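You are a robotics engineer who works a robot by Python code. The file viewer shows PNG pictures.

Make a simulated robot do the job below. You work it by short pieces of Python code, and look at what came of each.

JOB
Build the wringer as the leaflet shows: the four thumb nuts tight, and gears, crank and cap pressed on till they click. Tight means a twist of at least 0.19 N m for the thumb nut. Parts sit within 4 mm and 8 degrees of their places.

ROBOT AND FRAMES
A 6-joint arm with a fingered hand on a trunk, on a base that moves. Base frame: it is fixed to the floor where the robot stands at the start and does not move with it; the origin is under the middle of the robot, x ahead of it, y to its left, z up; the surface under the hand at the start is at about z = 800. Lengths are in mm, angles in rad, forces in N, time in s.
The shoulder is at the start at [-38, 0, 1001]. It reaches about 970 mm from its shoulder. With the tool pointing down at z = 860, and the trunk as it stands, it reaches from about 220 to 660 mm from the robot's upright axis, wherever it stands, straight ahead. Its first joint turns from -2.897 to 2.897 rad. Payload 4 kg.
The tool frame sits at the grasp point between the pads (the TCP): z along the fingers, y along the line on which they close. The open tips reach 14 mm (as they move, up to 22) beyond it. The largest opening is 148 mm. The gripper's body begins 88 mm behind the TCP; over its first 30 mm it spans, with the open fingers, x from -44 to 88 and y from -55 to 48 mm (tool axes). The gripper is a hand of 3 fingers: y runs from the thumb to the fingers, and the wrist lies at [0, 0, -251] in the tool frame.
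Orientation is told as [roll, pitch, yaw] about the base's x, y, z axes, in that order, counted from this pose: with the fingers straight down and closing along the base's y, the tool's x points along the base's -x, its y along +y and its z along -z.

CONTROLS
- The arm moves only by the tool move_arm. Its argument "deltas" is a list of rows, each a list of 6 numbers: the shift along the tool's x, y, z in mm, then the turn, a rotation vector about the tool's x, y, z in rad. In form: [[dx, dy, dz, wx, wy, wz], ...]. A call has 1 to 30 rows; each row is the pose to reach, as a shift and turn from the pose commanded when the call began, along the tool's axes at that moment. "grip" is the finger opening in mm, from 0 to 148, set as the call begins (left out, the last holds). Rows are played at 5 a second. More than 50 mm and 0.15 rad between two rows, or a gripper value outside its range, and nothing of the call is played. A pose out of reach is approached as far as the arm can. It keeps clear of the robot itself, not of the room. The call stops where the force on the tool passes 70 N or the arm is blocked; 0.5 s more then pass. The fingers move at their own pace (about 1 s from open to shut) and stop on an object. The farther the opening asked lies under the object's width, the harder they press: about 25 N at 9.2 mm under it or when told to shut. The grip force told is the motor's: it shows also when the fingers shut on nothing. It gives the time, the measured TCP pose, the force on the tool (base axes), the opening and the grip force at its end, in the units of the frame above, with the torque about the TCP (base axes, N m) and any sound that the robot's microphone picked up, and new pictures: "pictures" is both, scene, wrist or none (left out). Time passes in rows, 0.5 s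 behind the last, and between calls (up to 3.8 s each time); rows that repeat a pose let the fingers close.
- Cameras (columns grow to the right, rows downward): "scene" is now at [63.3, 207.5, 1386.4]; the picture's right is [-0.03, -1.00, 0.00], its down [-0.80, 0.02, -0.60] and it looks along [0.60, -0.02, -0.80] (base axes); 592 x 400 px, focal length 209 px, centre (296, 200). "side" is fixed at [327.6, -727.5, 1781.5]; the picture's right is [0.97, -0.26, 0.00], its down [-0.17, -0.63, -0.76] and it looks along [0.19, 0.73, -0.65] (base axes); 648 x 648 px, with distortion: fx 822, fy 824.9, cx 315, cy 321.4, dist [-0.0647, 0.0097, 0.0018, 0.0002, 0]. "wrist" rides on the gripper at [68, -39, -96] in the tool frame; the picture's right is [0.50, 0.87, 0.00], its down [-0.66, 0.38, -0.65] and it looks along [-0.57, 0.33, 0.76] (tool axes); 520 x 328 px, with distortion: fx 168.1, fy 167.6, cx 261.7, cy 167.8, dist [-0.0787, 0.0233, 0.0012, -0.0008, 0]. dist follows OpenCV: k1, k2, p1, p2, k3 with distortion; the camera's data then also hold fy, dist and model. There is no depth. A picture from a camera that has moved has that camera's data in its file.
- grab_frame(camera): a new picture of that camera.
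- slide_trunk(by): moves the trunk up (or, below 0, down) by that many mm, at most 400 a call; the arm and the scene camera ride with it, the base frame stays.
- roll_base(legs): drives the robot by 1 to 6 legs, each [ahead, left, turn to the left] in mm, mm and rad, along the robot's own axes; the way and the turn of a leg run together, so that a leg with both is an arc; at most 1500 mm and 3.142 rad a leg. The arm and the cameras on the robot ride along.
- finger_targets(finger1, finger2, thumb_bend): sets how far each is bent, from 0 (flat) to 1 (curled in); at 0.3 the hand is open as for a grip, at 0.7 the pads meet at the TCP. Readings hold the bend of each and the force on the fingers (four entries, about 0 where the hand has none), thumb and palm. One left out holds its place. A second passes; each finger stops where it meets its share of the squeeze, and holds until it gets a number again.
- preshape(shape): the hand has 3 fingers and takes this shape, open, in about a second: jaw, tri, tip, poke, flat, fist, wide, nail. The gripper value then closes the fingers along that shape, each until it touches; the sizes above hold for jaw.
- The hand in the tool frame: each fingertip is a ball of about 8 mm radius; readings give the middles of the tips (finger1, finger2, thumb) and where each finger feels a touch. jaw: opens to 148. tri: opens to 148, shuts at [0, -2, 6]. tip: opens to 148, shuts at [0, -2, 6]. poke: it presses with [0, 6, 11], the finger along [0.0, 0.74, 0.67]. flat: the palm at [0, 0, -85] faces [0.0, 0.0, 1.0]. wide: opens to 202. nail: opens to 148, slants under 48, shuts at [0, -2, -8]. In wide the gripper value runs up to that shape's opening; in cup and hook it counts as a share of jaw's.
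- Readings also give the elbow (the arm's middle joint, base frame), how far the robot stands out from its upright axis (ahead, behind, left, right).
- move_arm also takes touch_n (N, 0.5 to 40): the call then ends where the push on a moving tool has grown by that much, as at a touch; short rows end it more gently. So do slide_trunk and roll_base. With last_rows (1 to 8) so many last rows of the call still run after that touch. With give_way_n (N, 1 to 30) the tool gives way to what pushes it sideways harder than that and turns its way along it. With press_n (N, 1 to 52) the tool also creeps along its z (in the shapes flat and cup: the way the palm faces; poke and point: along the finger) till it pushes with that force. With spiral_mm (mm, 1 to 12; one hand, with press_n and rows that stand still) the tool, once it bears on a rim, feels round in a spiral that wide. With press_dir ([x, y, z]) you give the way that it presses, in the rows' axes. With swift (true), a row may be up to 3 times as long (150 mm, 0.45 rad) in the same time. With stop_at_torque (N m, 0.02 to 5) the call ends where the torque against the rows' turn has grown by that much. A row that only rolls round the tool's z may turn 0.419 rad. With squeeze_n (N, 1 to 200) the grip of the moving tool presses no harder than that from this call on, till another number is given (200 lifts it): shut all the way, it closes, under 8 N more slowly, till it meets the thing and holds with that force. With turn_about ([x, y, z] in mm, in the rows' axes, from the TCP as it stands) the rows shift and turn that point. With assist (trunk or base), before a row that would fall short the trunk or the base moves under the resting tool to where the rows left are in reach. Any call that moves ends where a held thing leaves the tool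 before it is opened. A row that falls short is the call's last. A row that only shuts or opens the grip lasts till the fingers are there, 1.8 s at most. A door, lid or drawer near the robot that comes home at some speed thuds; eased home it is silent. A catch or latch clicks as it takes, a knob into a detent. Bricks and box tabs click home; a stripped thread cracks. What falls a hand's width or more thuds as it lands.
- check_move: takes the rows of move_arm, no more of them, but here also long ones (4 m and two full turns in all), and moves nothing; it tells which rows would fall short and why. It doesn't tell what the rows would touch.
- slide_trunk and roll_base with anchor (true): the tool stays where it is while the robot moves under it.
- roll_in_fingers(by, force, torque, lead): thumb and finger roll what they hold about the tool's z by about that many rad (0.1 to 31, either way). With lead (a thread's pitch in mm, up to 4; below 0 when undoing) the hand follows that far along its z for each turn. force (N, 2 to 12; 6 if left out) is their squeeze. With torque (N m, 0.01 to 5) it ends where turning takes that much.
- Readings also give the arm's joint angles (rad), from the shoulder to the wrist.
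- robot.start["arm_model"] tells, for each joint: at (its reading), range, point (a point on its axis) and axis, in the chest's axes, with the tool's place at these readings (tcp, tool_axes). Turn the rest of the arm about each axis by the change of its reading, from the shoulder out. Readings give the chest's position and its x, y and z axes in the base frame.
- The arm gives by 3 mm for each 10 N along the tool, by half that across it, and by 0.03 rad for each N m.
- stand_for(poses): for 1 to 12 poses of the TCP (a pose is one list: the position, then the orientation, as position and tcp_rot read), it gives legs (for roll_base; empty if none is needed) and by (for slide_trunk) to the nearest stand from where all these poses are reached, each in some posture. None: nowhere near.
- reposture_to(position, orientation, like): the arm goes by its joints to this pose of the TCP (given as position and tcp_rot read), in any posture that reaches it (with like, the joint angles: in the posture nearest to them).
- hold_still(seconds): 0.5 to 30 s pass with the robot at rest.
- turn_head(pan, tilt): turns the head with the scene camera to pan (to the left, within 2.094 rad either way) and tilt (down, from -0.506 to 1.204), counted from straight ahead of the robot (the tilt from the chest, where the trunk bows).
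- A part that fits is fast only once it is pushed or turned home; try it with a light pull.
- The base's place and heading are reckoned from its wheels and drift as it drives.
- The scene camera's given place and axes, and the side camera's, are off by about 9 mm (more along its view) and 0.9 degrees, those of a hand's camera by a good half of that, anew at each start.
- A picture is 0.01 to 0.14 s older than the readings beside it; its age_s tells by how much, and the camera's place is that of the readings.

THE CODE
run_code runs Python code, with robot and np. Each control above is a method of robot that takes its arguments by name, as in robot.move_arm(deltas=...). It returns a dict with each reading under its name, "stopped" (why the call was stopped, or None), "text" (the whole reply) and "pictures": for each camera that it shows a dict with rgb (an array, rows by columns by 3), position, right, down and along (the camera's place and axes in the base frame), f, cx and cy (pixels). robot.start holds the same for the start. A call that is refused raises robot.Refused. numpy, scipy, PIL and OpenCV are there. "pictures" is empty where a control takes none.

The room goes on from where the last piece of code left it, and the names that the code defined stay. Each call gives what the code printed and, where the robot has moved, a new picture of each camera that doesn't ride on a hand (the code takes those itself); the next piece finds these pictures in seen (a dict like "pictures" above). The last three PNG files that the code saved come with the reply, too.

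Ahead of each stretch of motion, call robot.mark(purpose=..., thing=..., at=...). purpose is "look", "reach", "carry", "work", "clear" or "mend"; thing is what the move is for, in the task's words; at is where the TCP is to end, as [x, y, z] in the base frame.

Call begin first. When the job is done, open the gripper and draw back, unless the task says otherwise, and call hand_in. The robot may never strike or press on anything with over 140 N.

Request:
begin()

```text
The code runs in /workdir/runs/start0.
time: 0.0
position: [300.6, 250.1, 1123.9]
tcp_rot: [0.001, -0.001, -0.001]
contact_force: [1.0, 0.4, -0.2]
moment: [0.02, -0.01, 0.03]
opening: 147.6
grip_force: 0.1
shape: jaw
bend: [0.3, 0.3, 0.3]
finger forces: [0.0, 0.0, 0.0, 0.1, 0.0, 0.0]
fingertips: [[70.8, 40.9, 5.6], [-70.6, 40.7, 6.6], [-0.3, -82.0, 5.3]]
joint angles: [-0.766, -0.056, 0.0, 1.571, -0.136, 1.484, -0.803]
elbow: [48.9, 12.2, 1365.8]
trunk travel left (down, up): [-150.0, 167.0]
robot x, y, heading: [2.2, -0.3, -0.001]
stands out: [384.0, 316.0, 337.0, 260.0]
chest position: [-66.8, -1.0, 1006.3]
chest axes: [[0.9806, 0.0, -0.196], [0.0, 1.0, 0.0], [0.196, 0.0, 0.9806]]
head pan, tilt: [-0.03, 0.929]
at 0 s; pictures: scene, side
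```

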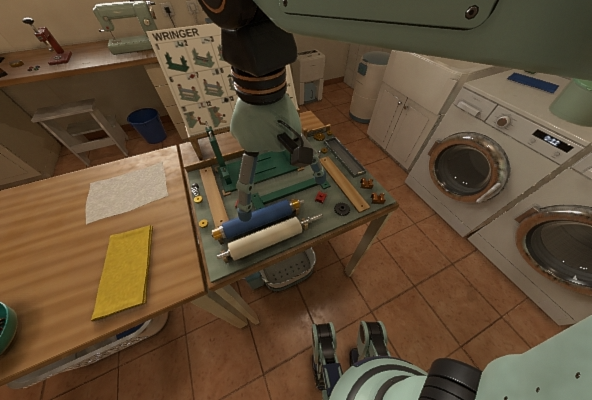

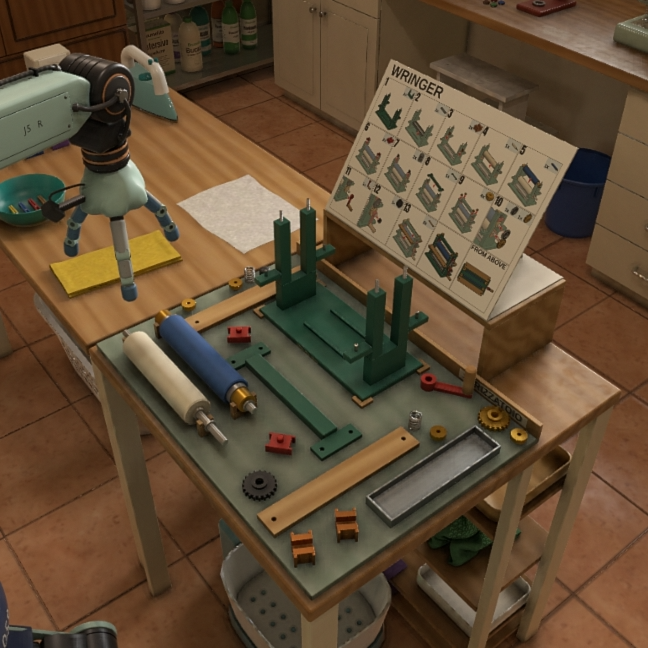

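```python
import numpy as np, cv2
from PIL import Image
for k,v in robot.start.items():
    if k not in('pictures','text'): print(k,v)
for c,p in robot.start['pictures'].items():
    print(c,{k:(v if k!='rgb' else v.shape) for k,v in p.items()})
s=robot.start['pictures']['side']['rgb']
Image.fromarray(s[50:330,320:590]).resize((1350,1400),Image.LANCZOS).save('leaf.png')
Image.fromarray(s[190:620,80:560]).resize((1440,1290),Image.LANCZOS).save('parts.png')
r=robot.grab_frame(camera='wrist')
print(r.keys())
p=r['pictures']['wrist']
print({k:(v if k!='rgb' else v.shape) for k,v in p.items()})
Image.fromarray(p['rgb']).resize((1560,984),Image.LANCZOS).save('w.png')
```

```text
stopped None
time 0.0
position [300.6, 250.1, 1123.9]
tcp_rot [0.001, -0.001, -0.001]
contact_force [1.0, 0.4, -0.2]
moment [0.02, -0.01, 0.03]
opening 147.6
grip_force 0.1
shape jaw
bend [0.3, 0.3, 0.3]
finger forces [0.0, 0.0, 0.0, 0.1, 0.0, 0.0]
fingertips [[70.8, 40.9, 5.6], [-70.6, 40.7, 6.6], [-0.3, -82.0, 5.3]]
joint angles [-0.766, -0.056, 0.0, 1.571, -0.136, 1.484, -0.803]
elbow [48.9, 12.2, 1365.8]
trunk travel left (down, up) [-150.0, 167.0]
robot x, y, heading [2.2, -0.3, -0.001]
stands out [384.0, 316.0, 337.0, 260.0]
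chest position [-66.8, -1.0, 1006.3]
chest axes [[0.9806, 0.0, -0.196], [0.0, 1.0, 0.0], [0.196, 0.0, 0.9806]]
head pan, tilt [-0.03, 0.929]
arm_model {'at': [-0.76585, -0.05515, 0.0, 1.57115, -0.13683, 1.48336, -0.80285], 'range': [[-2.86234, 2.86234], [-1.46608, 2.05949], [0.0, 0.0], [0.03491, 2.56563], [-2.86234, 2.86234], [-2.00713, 2.00713], [-3.00197, 3.00197]], 'point': [[30.0, 0.0, -167.5], [30.0, 0.0, 0.0], [25.5, -4.3, 112.1], [42.5, 12.0, 375.9], [120.6, 87.1, 419.9], [289.7, 249.7, 432.8], [303.4, 249.7, 364.2]], 'axis': [[0.0, 0.0, -1.0], [-0.6931, 0.7208, 0.0], [0.0, 0.0, 0.0], [-0.6931, 0.7208, 0.0], [0.7197, 0.6921, 0.0548], [-0.6812, 0.7193, -0.1362], [0.1961, 0.0, -0.9806]], 'slides': [False, False, False, False, False, False, False], 'tcp': [338.9, 249.7, 187.0], 'tool_axes': [[-0.9806, 0.0, -0.1961], [0.0, 1.0, 0.0], [0.1961, 0.0, -0.9806]]}
scene {'position': array([  63.3,  207.5, 1386.4]), 'right': array([-0.0303, -0.9995,  0.    ]), 'down': array([-0.8007,  0.0243, -0.5985]), 'along': array([ 0.5983, -0.0181, -0.8011]), 'f': 209.1, 'cx': 296.0, 'cy': 200.0, 'age_s': 0.134, 'rgb': (400, 592, 3)}
wrist {'position': array([ 234. ,  210.1, 1220.4]), 'right': array([-5.007e-01,  8.656e-01, -8.000e-04]), 'down': array([0.6546, 0.3792, 0.6539]), 'along': array([ 0.5664,  0.3269, -0.7565]), 'f': 168.1, 'cx': 261.7, 'cy': 167.8, 'fy': 167.6, 'dist': array([-0.0787,  0.0233,  0.0012, -0.0008,  0.    ]), 'model': 'radial', 'age_s': 0.131, 'rgb': (328, 520, 3)}
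side {'position': array([ 327.6, -727.5, 1781.5]), 'right': array([ 0.9664, -0.2569,  0.    ]), 'down': array([-0.1675, -0.6303, -0.7581]), 'along': array([ 0.1948,  0.7327, -0.6521]), 'f': 822.0, 'cx': 315.0, 'cy': 321.4, 'fy': 824.9, 'dist': array([-0.0647,  0.0097,  0.0018,  0.0002,  0.    ]), 'model': 'radial', 'age_s': 0.123, 'rgb': (648, 648, 3)}
dict_keys(['stopped', 'text', 'taken', 'pictures'])
{'position': array([ 234. ,  210.1, 1220.4]), 'right': array([-5.007e-01,  8.656e-01, -8.000e-04]), 'down': array([0.6546, 0.3792, 0.6539]), 'along': array([ 0.5664,  0.3269, -0.7565]), 'f': 168.1, 'cx': 261.7, 'cy': 167.8, 'fy': 167.6, 'dist': array([-0.0787,  0.0233,  0.0012, -0.0008,  0.    ]), 'model': 'radial', 'age_s': 0.131, 'rgb': (328, 520, 3)}
at 0 s; pictures: leaf.png, parts.png, w.png
```

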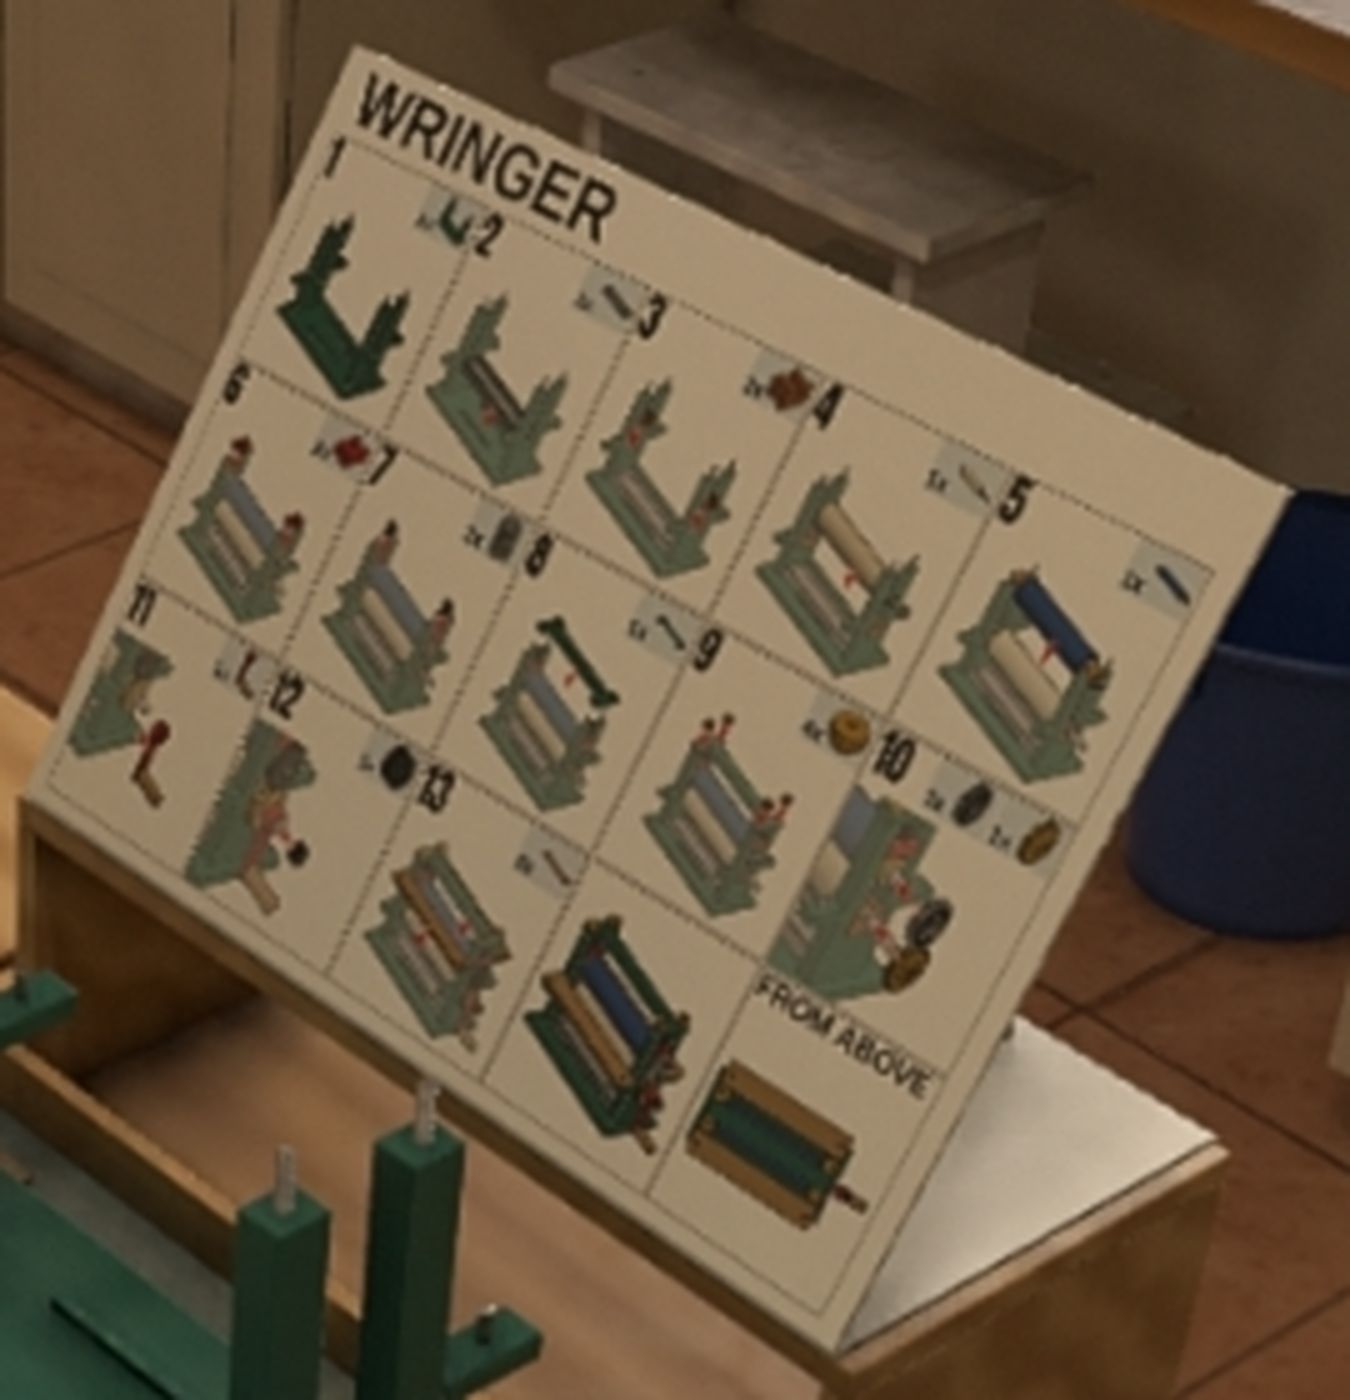

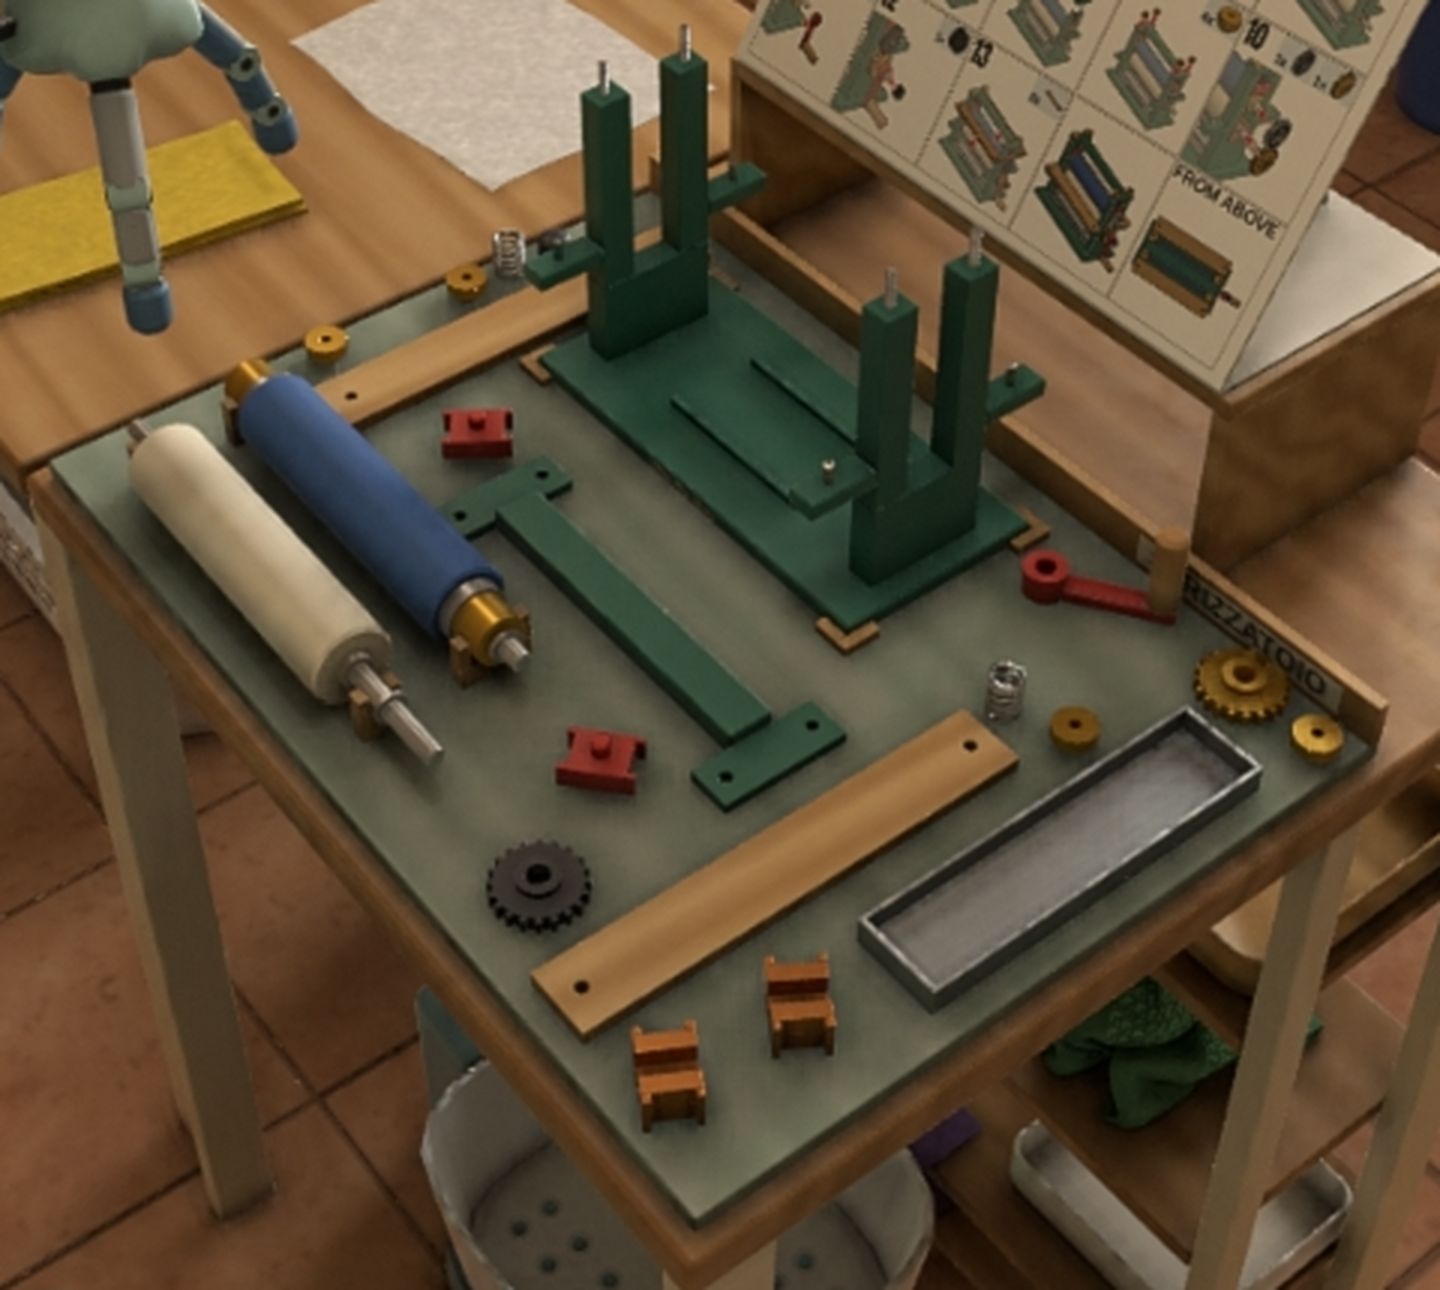

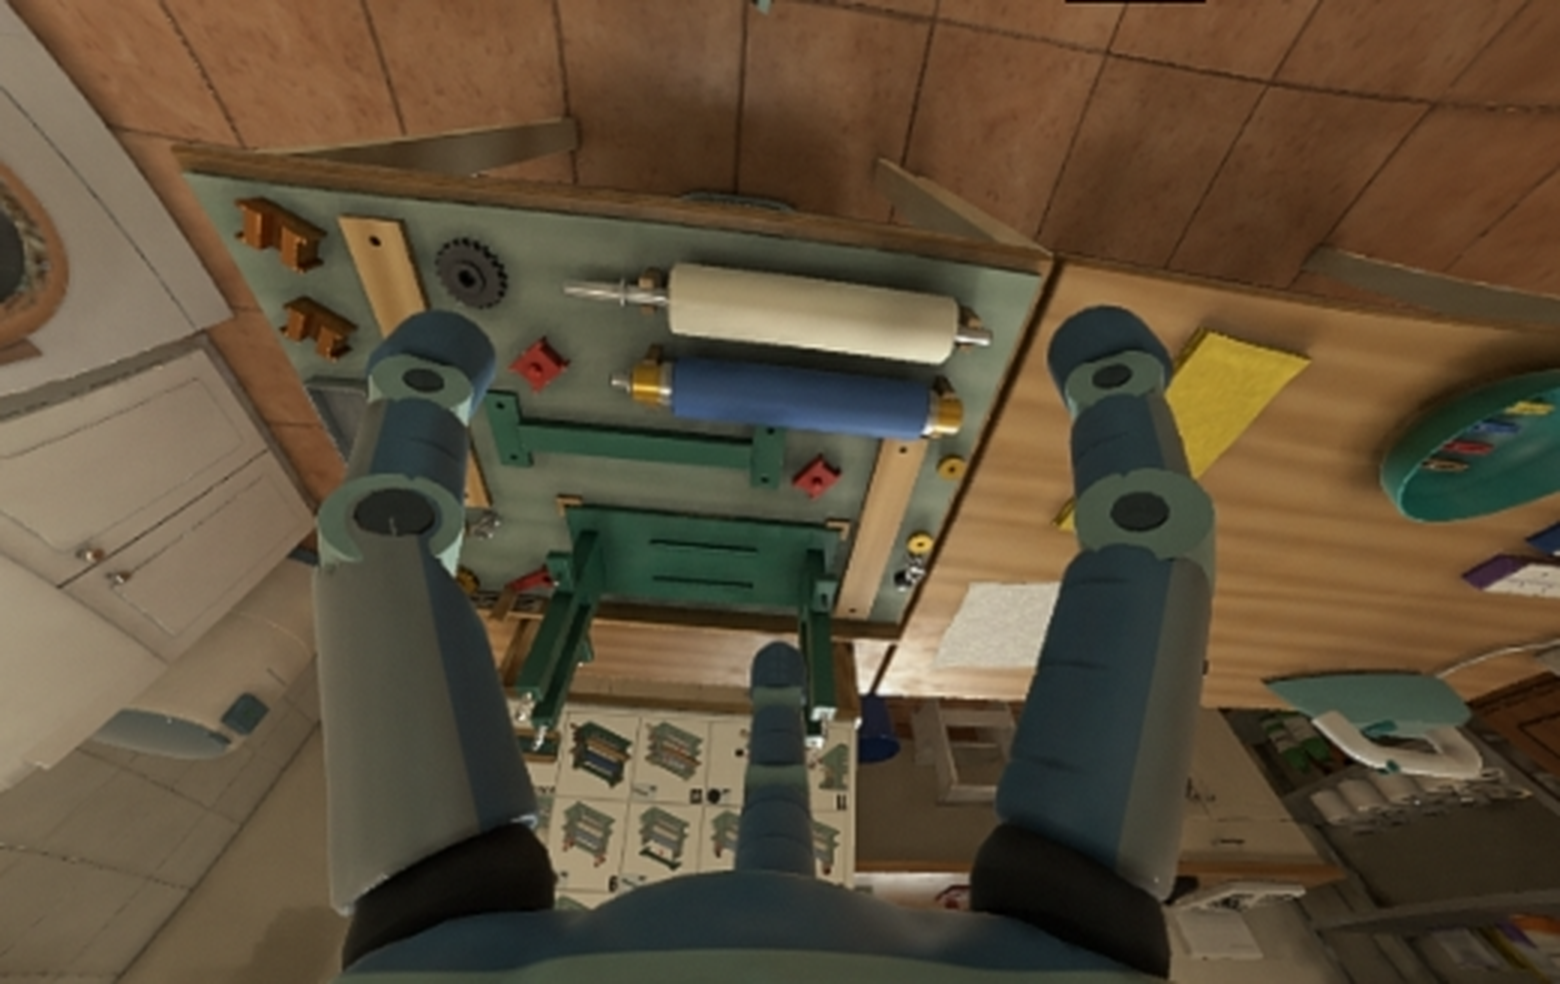

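```python
import os, pickle
from scipy.spatial.transform import Rotation as Rot
from scipy.optimize import least_squares
def grab(cam,n=1):
    ps=[robot.grab_frame(camera=cam)['pictures'][cam] for _ in range(n)]
    p=dict(ps[0]); p['rgb']=np.mean([q['rgb'].astype(np.float32) for q in ps],0)
    if n>1: p['sd']=float(np.std(ps[0]['rgb'].astype(float)-ps[1]['rgb']))
    return p
S0=grab('side',12); C0=grab('scene',12); W0=grab('wrist',12)
print(S0['sd'],C0['sd'],W0['sd'])
def u8(a): return np.clip(a,0,255).astype(np.uint8)
def gam(a,g=0.75,k=1.0): return 255*np.clip(a*k/255.,0,1)**g
src=np.float32([[320+356/5,50+44/5],[320+1290/5,50+490/5],[320+840/5,50+1350/5],[320+20/5,50+797/5]])-0.5
dst=np.float32([[0,0],[1800,0],[1800,1300],[0,1300]])
Hh=cv2.getPerspectiveTransform(src,dst)
L=cv2.warpPerspective(S0['rgb'],Hh,(1800,1300),flags=cv2.INTER_LANCZOS4)
Image.fromarray(u8(gam(L,0.8,1.3))).save('leaf.png')
Image.fromarray(u8(gam(cv2.resize(C0['rgb'][10:290,140:420],None,fx=5,fy=5,interpolation=cv2.INTER_LANCZOS4)))).save('sc.png')
```

```text
1.0820076500288798 1.0825947261802835 1.2045858791723159
at 0 s; pictures: leaf.png, sc.png
```

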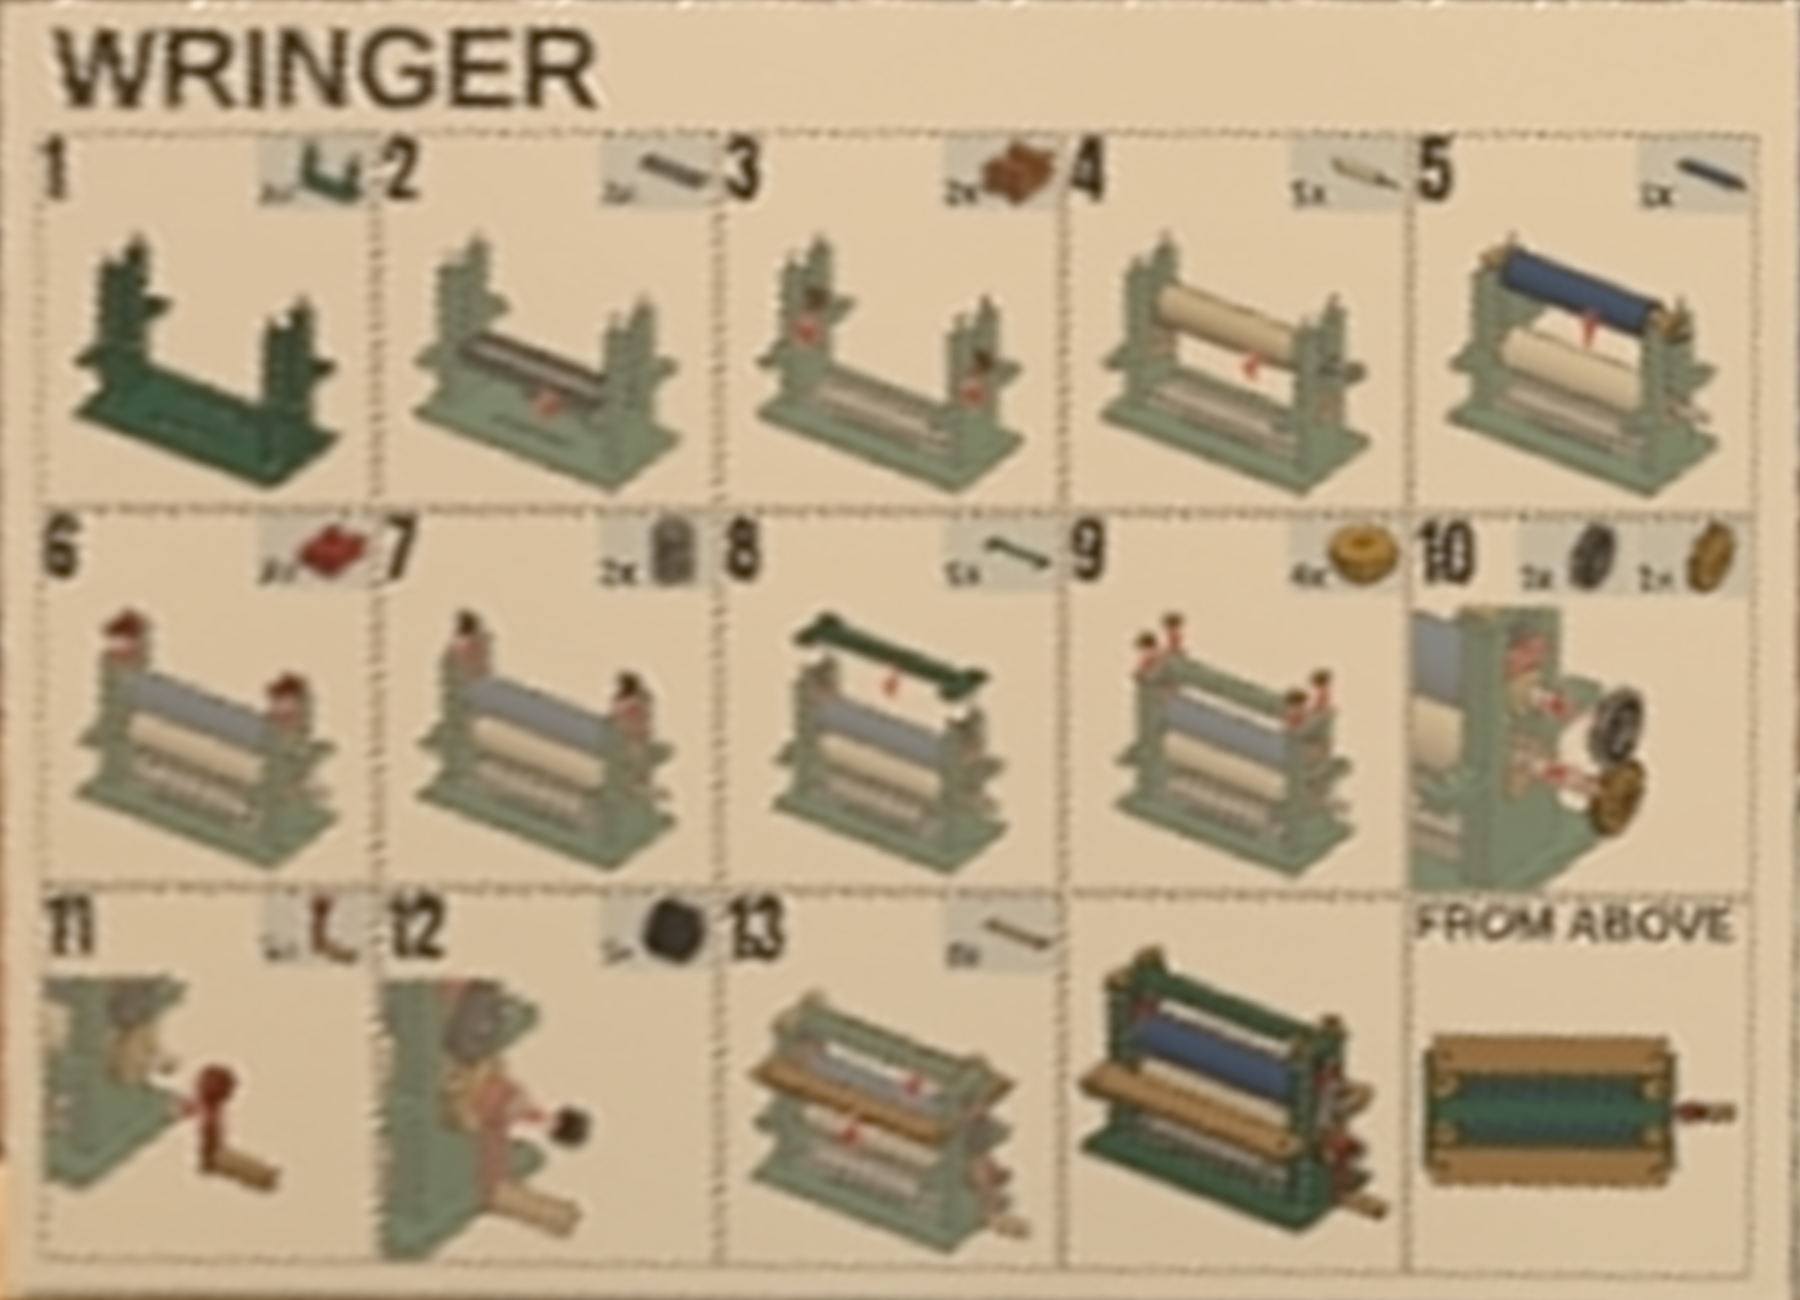

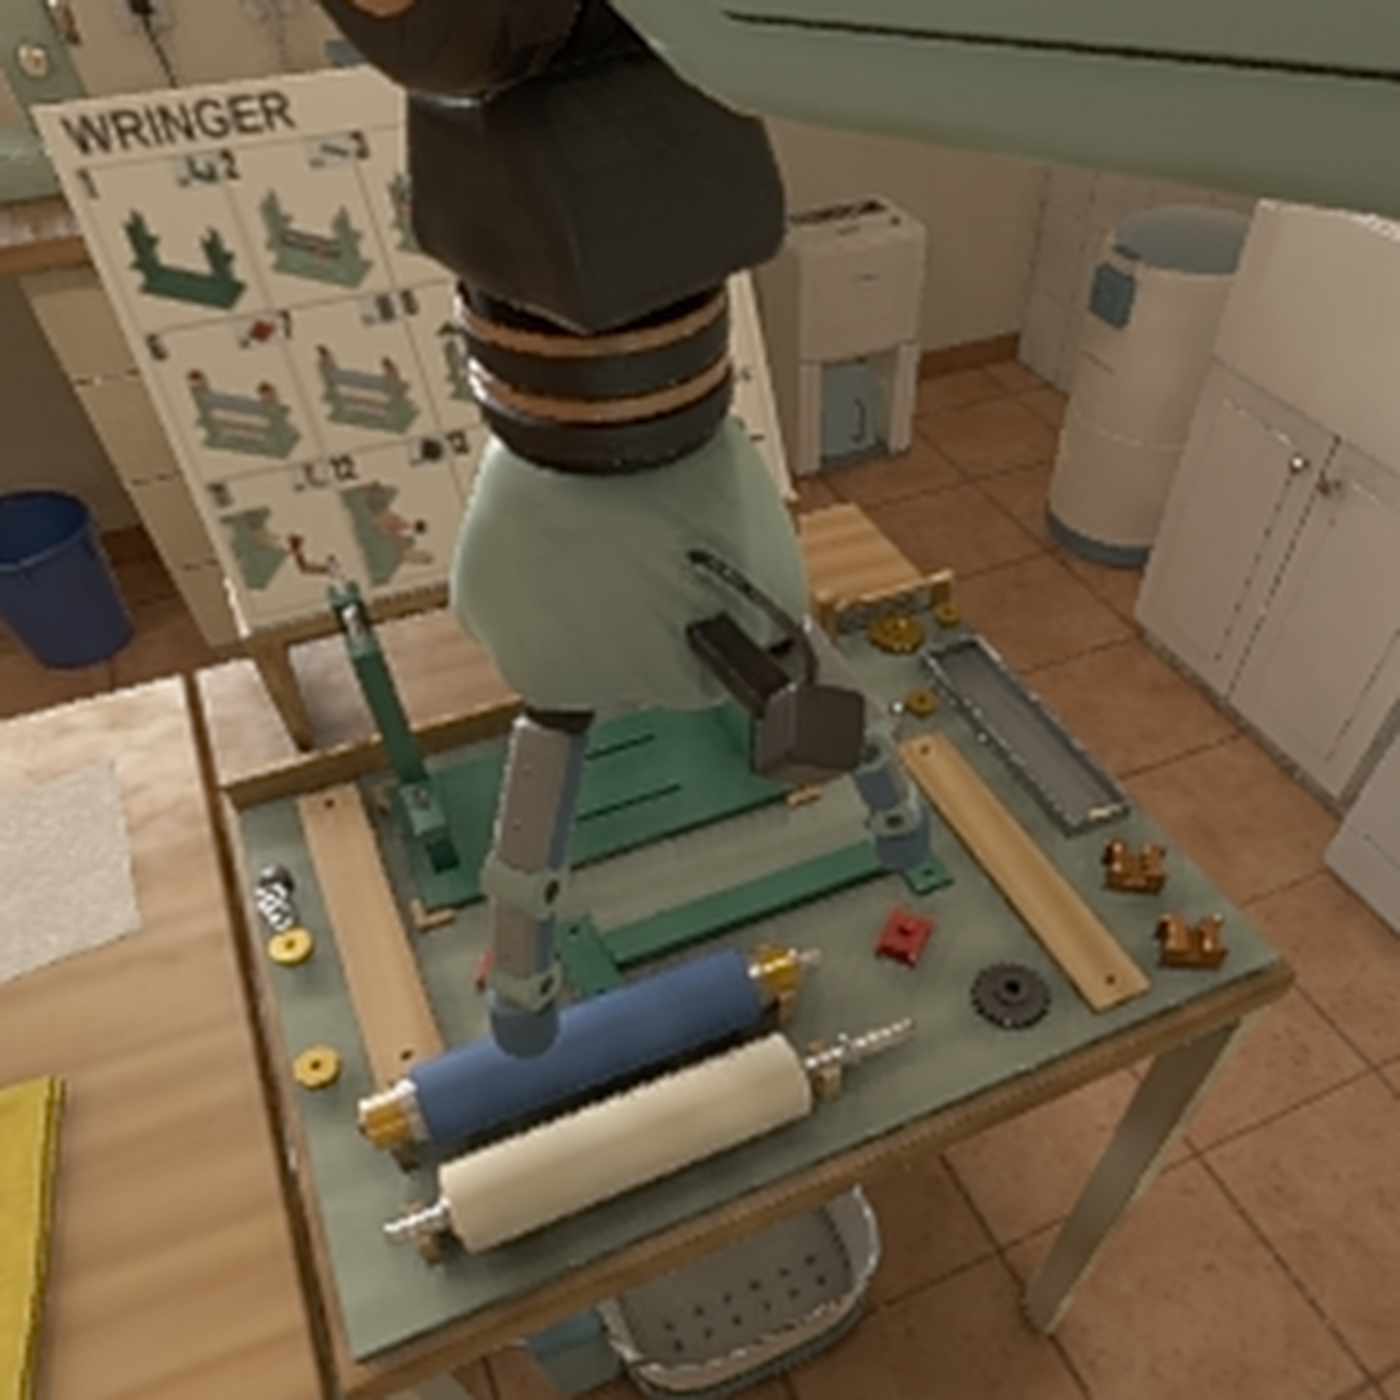

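```python
from PIL import ImageDraw
def crop(p,x0,y0,x1,y1,sc,name,pts=None,lines=None,g=0.75,k=1.1,step=10,rot=False):
    img=p['rgb'].astype(np.float32)
    M=np.float32([[sc,0,-x0*sc],[0,sc,-y0*sc]])
    out=cv2.warpAffine(img,M,(int((x1-x0)*sc),int((y1-y0)*sc)),flags=cv2.INTER_LANCZOS4)
    im=Image.fromarray(u8(gam(out,g,k))); d=ImageDraw.Draw(im)
    if step:
        for x in range(int(np.ceil(x0/step)*step),int(x1),step):
            d.line([((x-x0)*sc,0),((x-x0)*sc,8)],fill=(255,255,0)); d.text(((x-x0)*sc+2,8),str(x),fill=(255,255,0))
        for y in range(int(np.ceil(y0/step)*step),int(y1),step):
            d.line([(0,(y-y0)*sc),(8,(y-y0)*sc)],fill=(255,255,0)); d.text((10,(y-y0)*sc-4),str(y),fill=(255,255,0))
    if lines is not None:
        for l in lines:
            col=(0,255,255)
            if isinstance(l,tuple): l,col=l
            l=np.array(l); 
            if np.isfinite(l).all(): d.line([((q[0]-x0)*sc,(q[1]-y0)*sc) for q in l],fill=col,width=1)
    if pts is not None:
        for q in pts:
            X,Y=(q[0]-x0)*sc,(q[1]-y0)*sc
            d.line([(X-5,Y),(X+5,Y)],fill=(255,0,255)); d.line([(X,Y-5),(X,Y+5)],fill=(255,0,255))
    if name: im.save(name)
    return im
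crop(S0,230,190,440,410,6,'a.png')
crop(S0,90,250,300,460,6,'b.png')
crop(S0,230,360,550,590,5,'c.png')
```

```text
at 0 s; pictures: a.png, b.png, c.png
```

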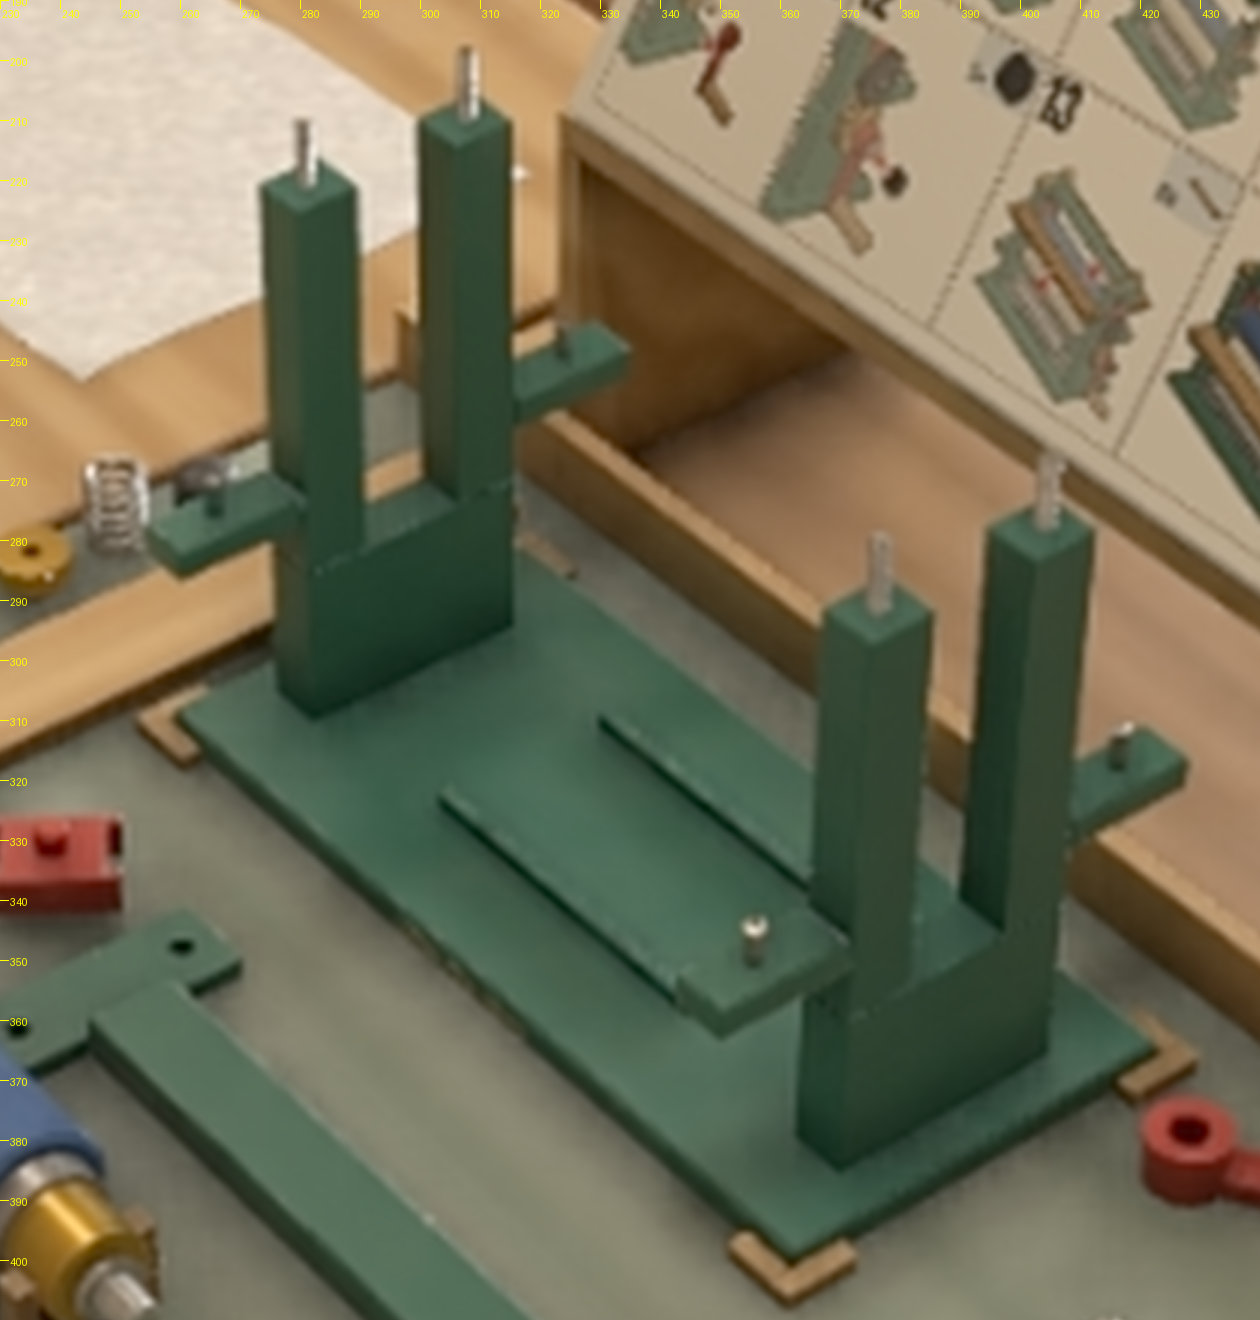

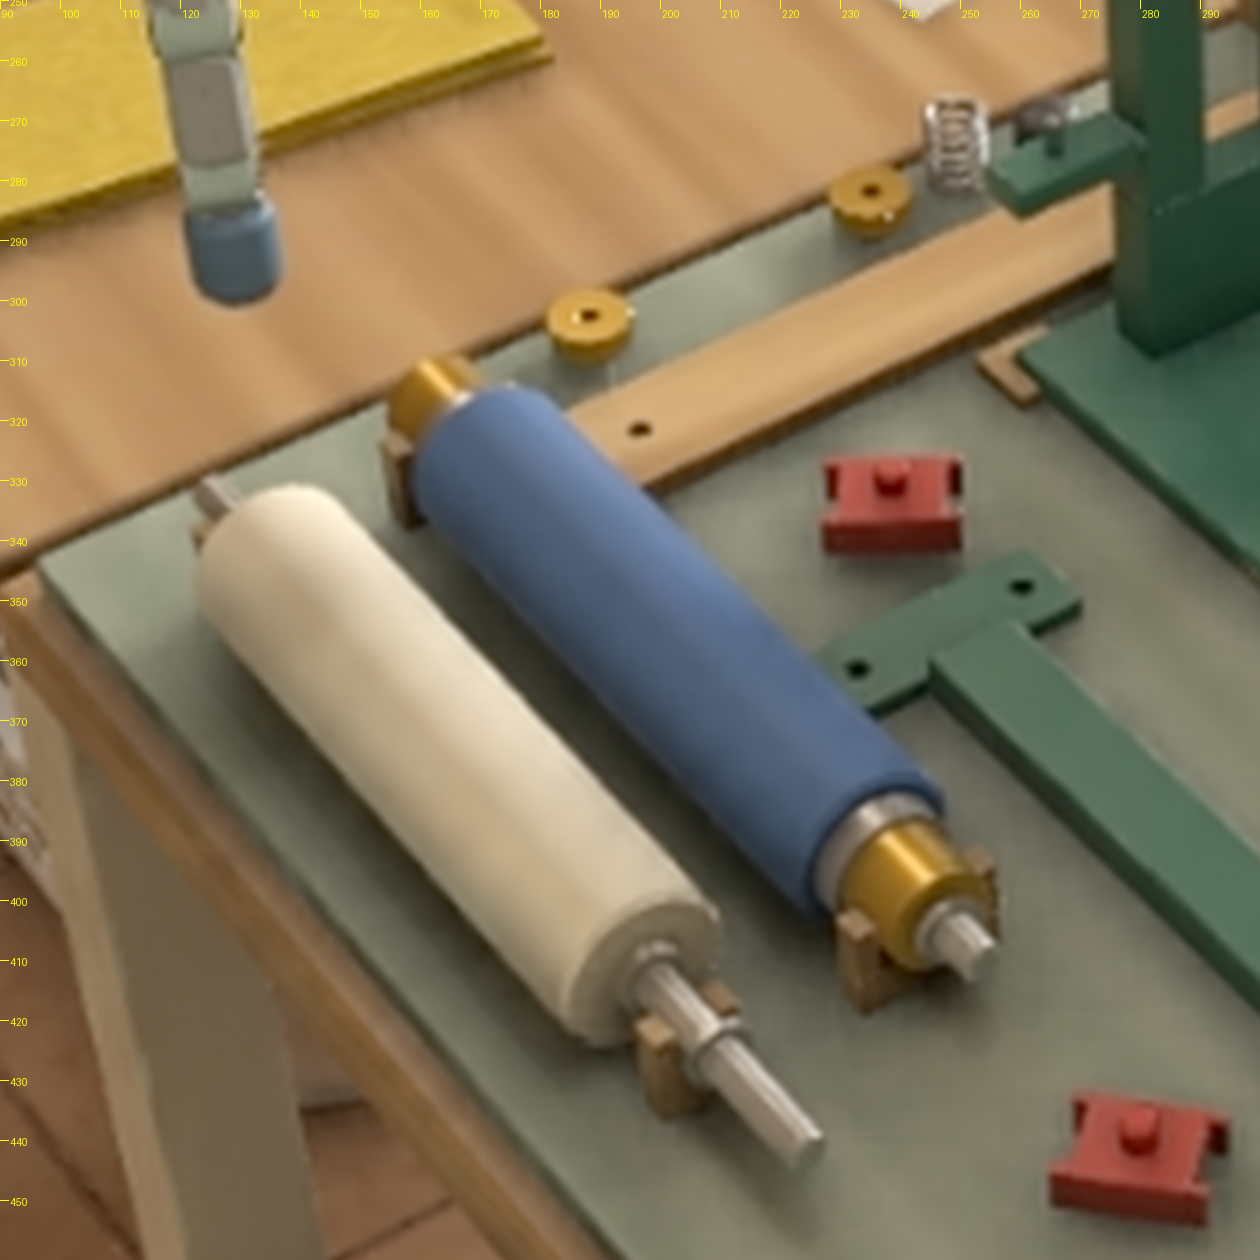

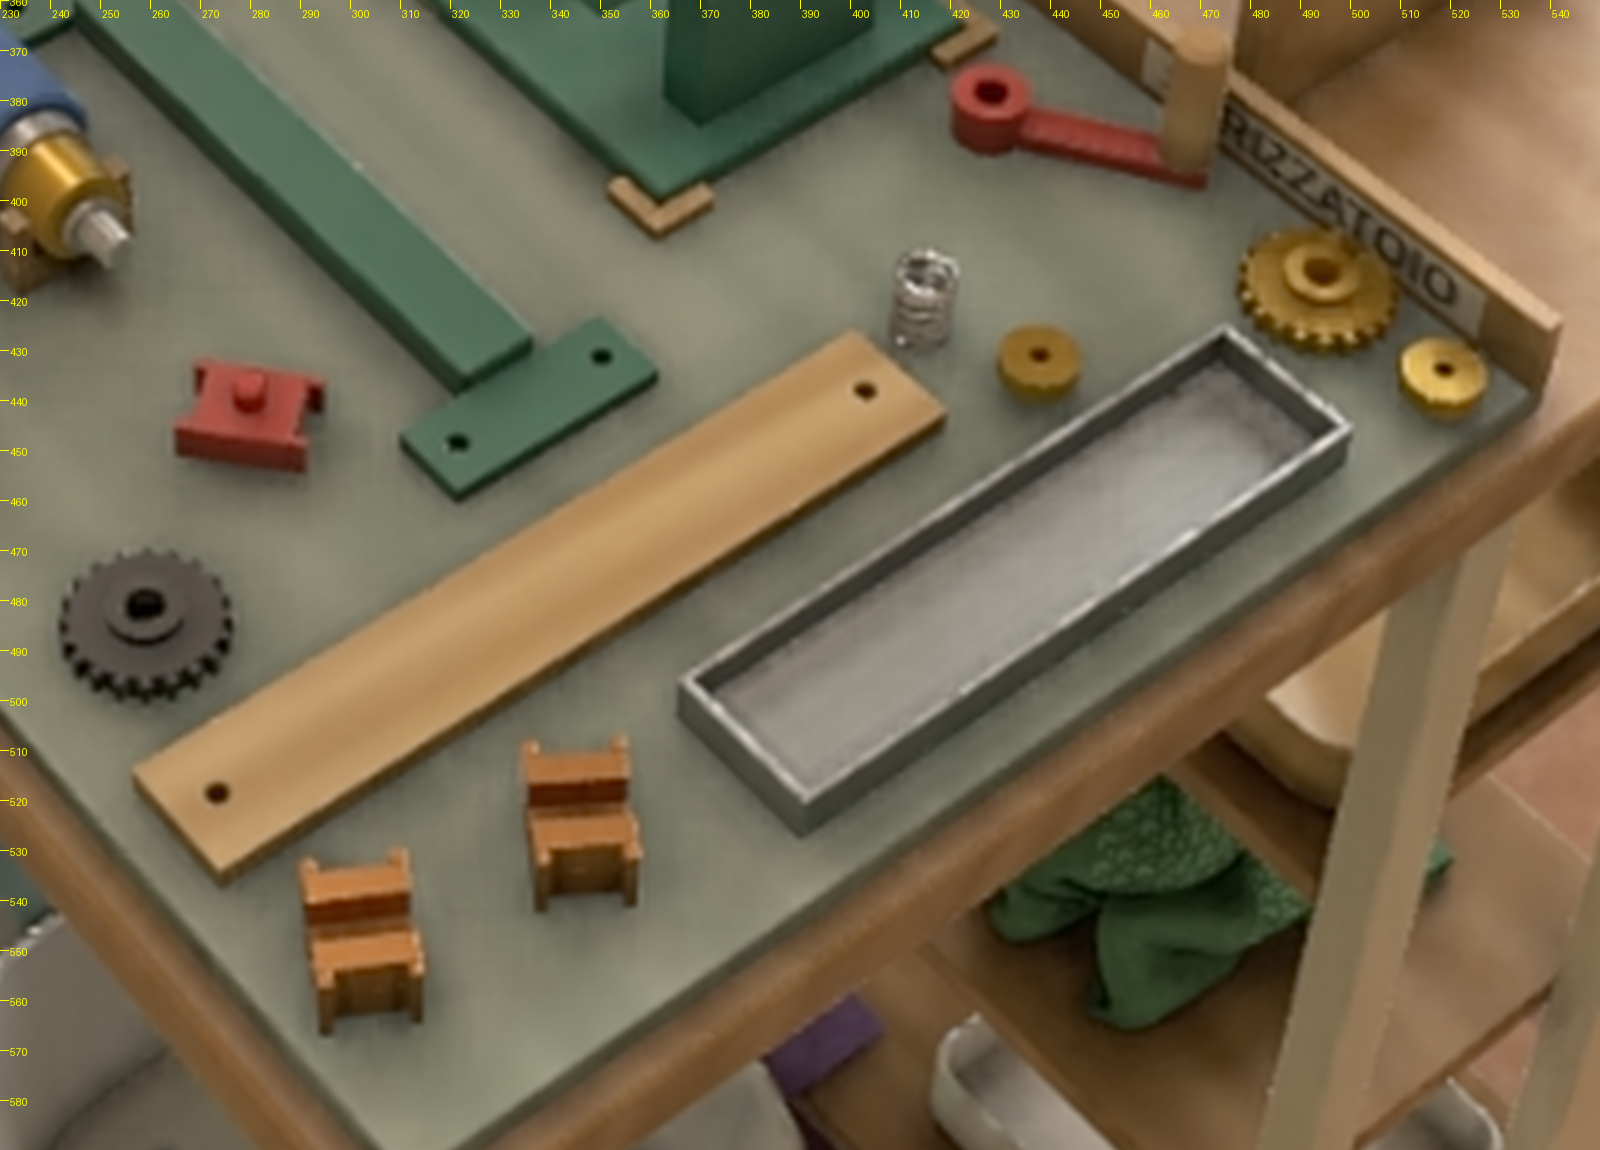

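```python
crop(C0,180,120,410,290,7,'a.png')
crop(W0,50,40,210,260,7,'b.png')
crop(W0,200,60,380,260,7,'c.png')
```

```text
at 0 s; pictures: a.png, b.png, c.png
```

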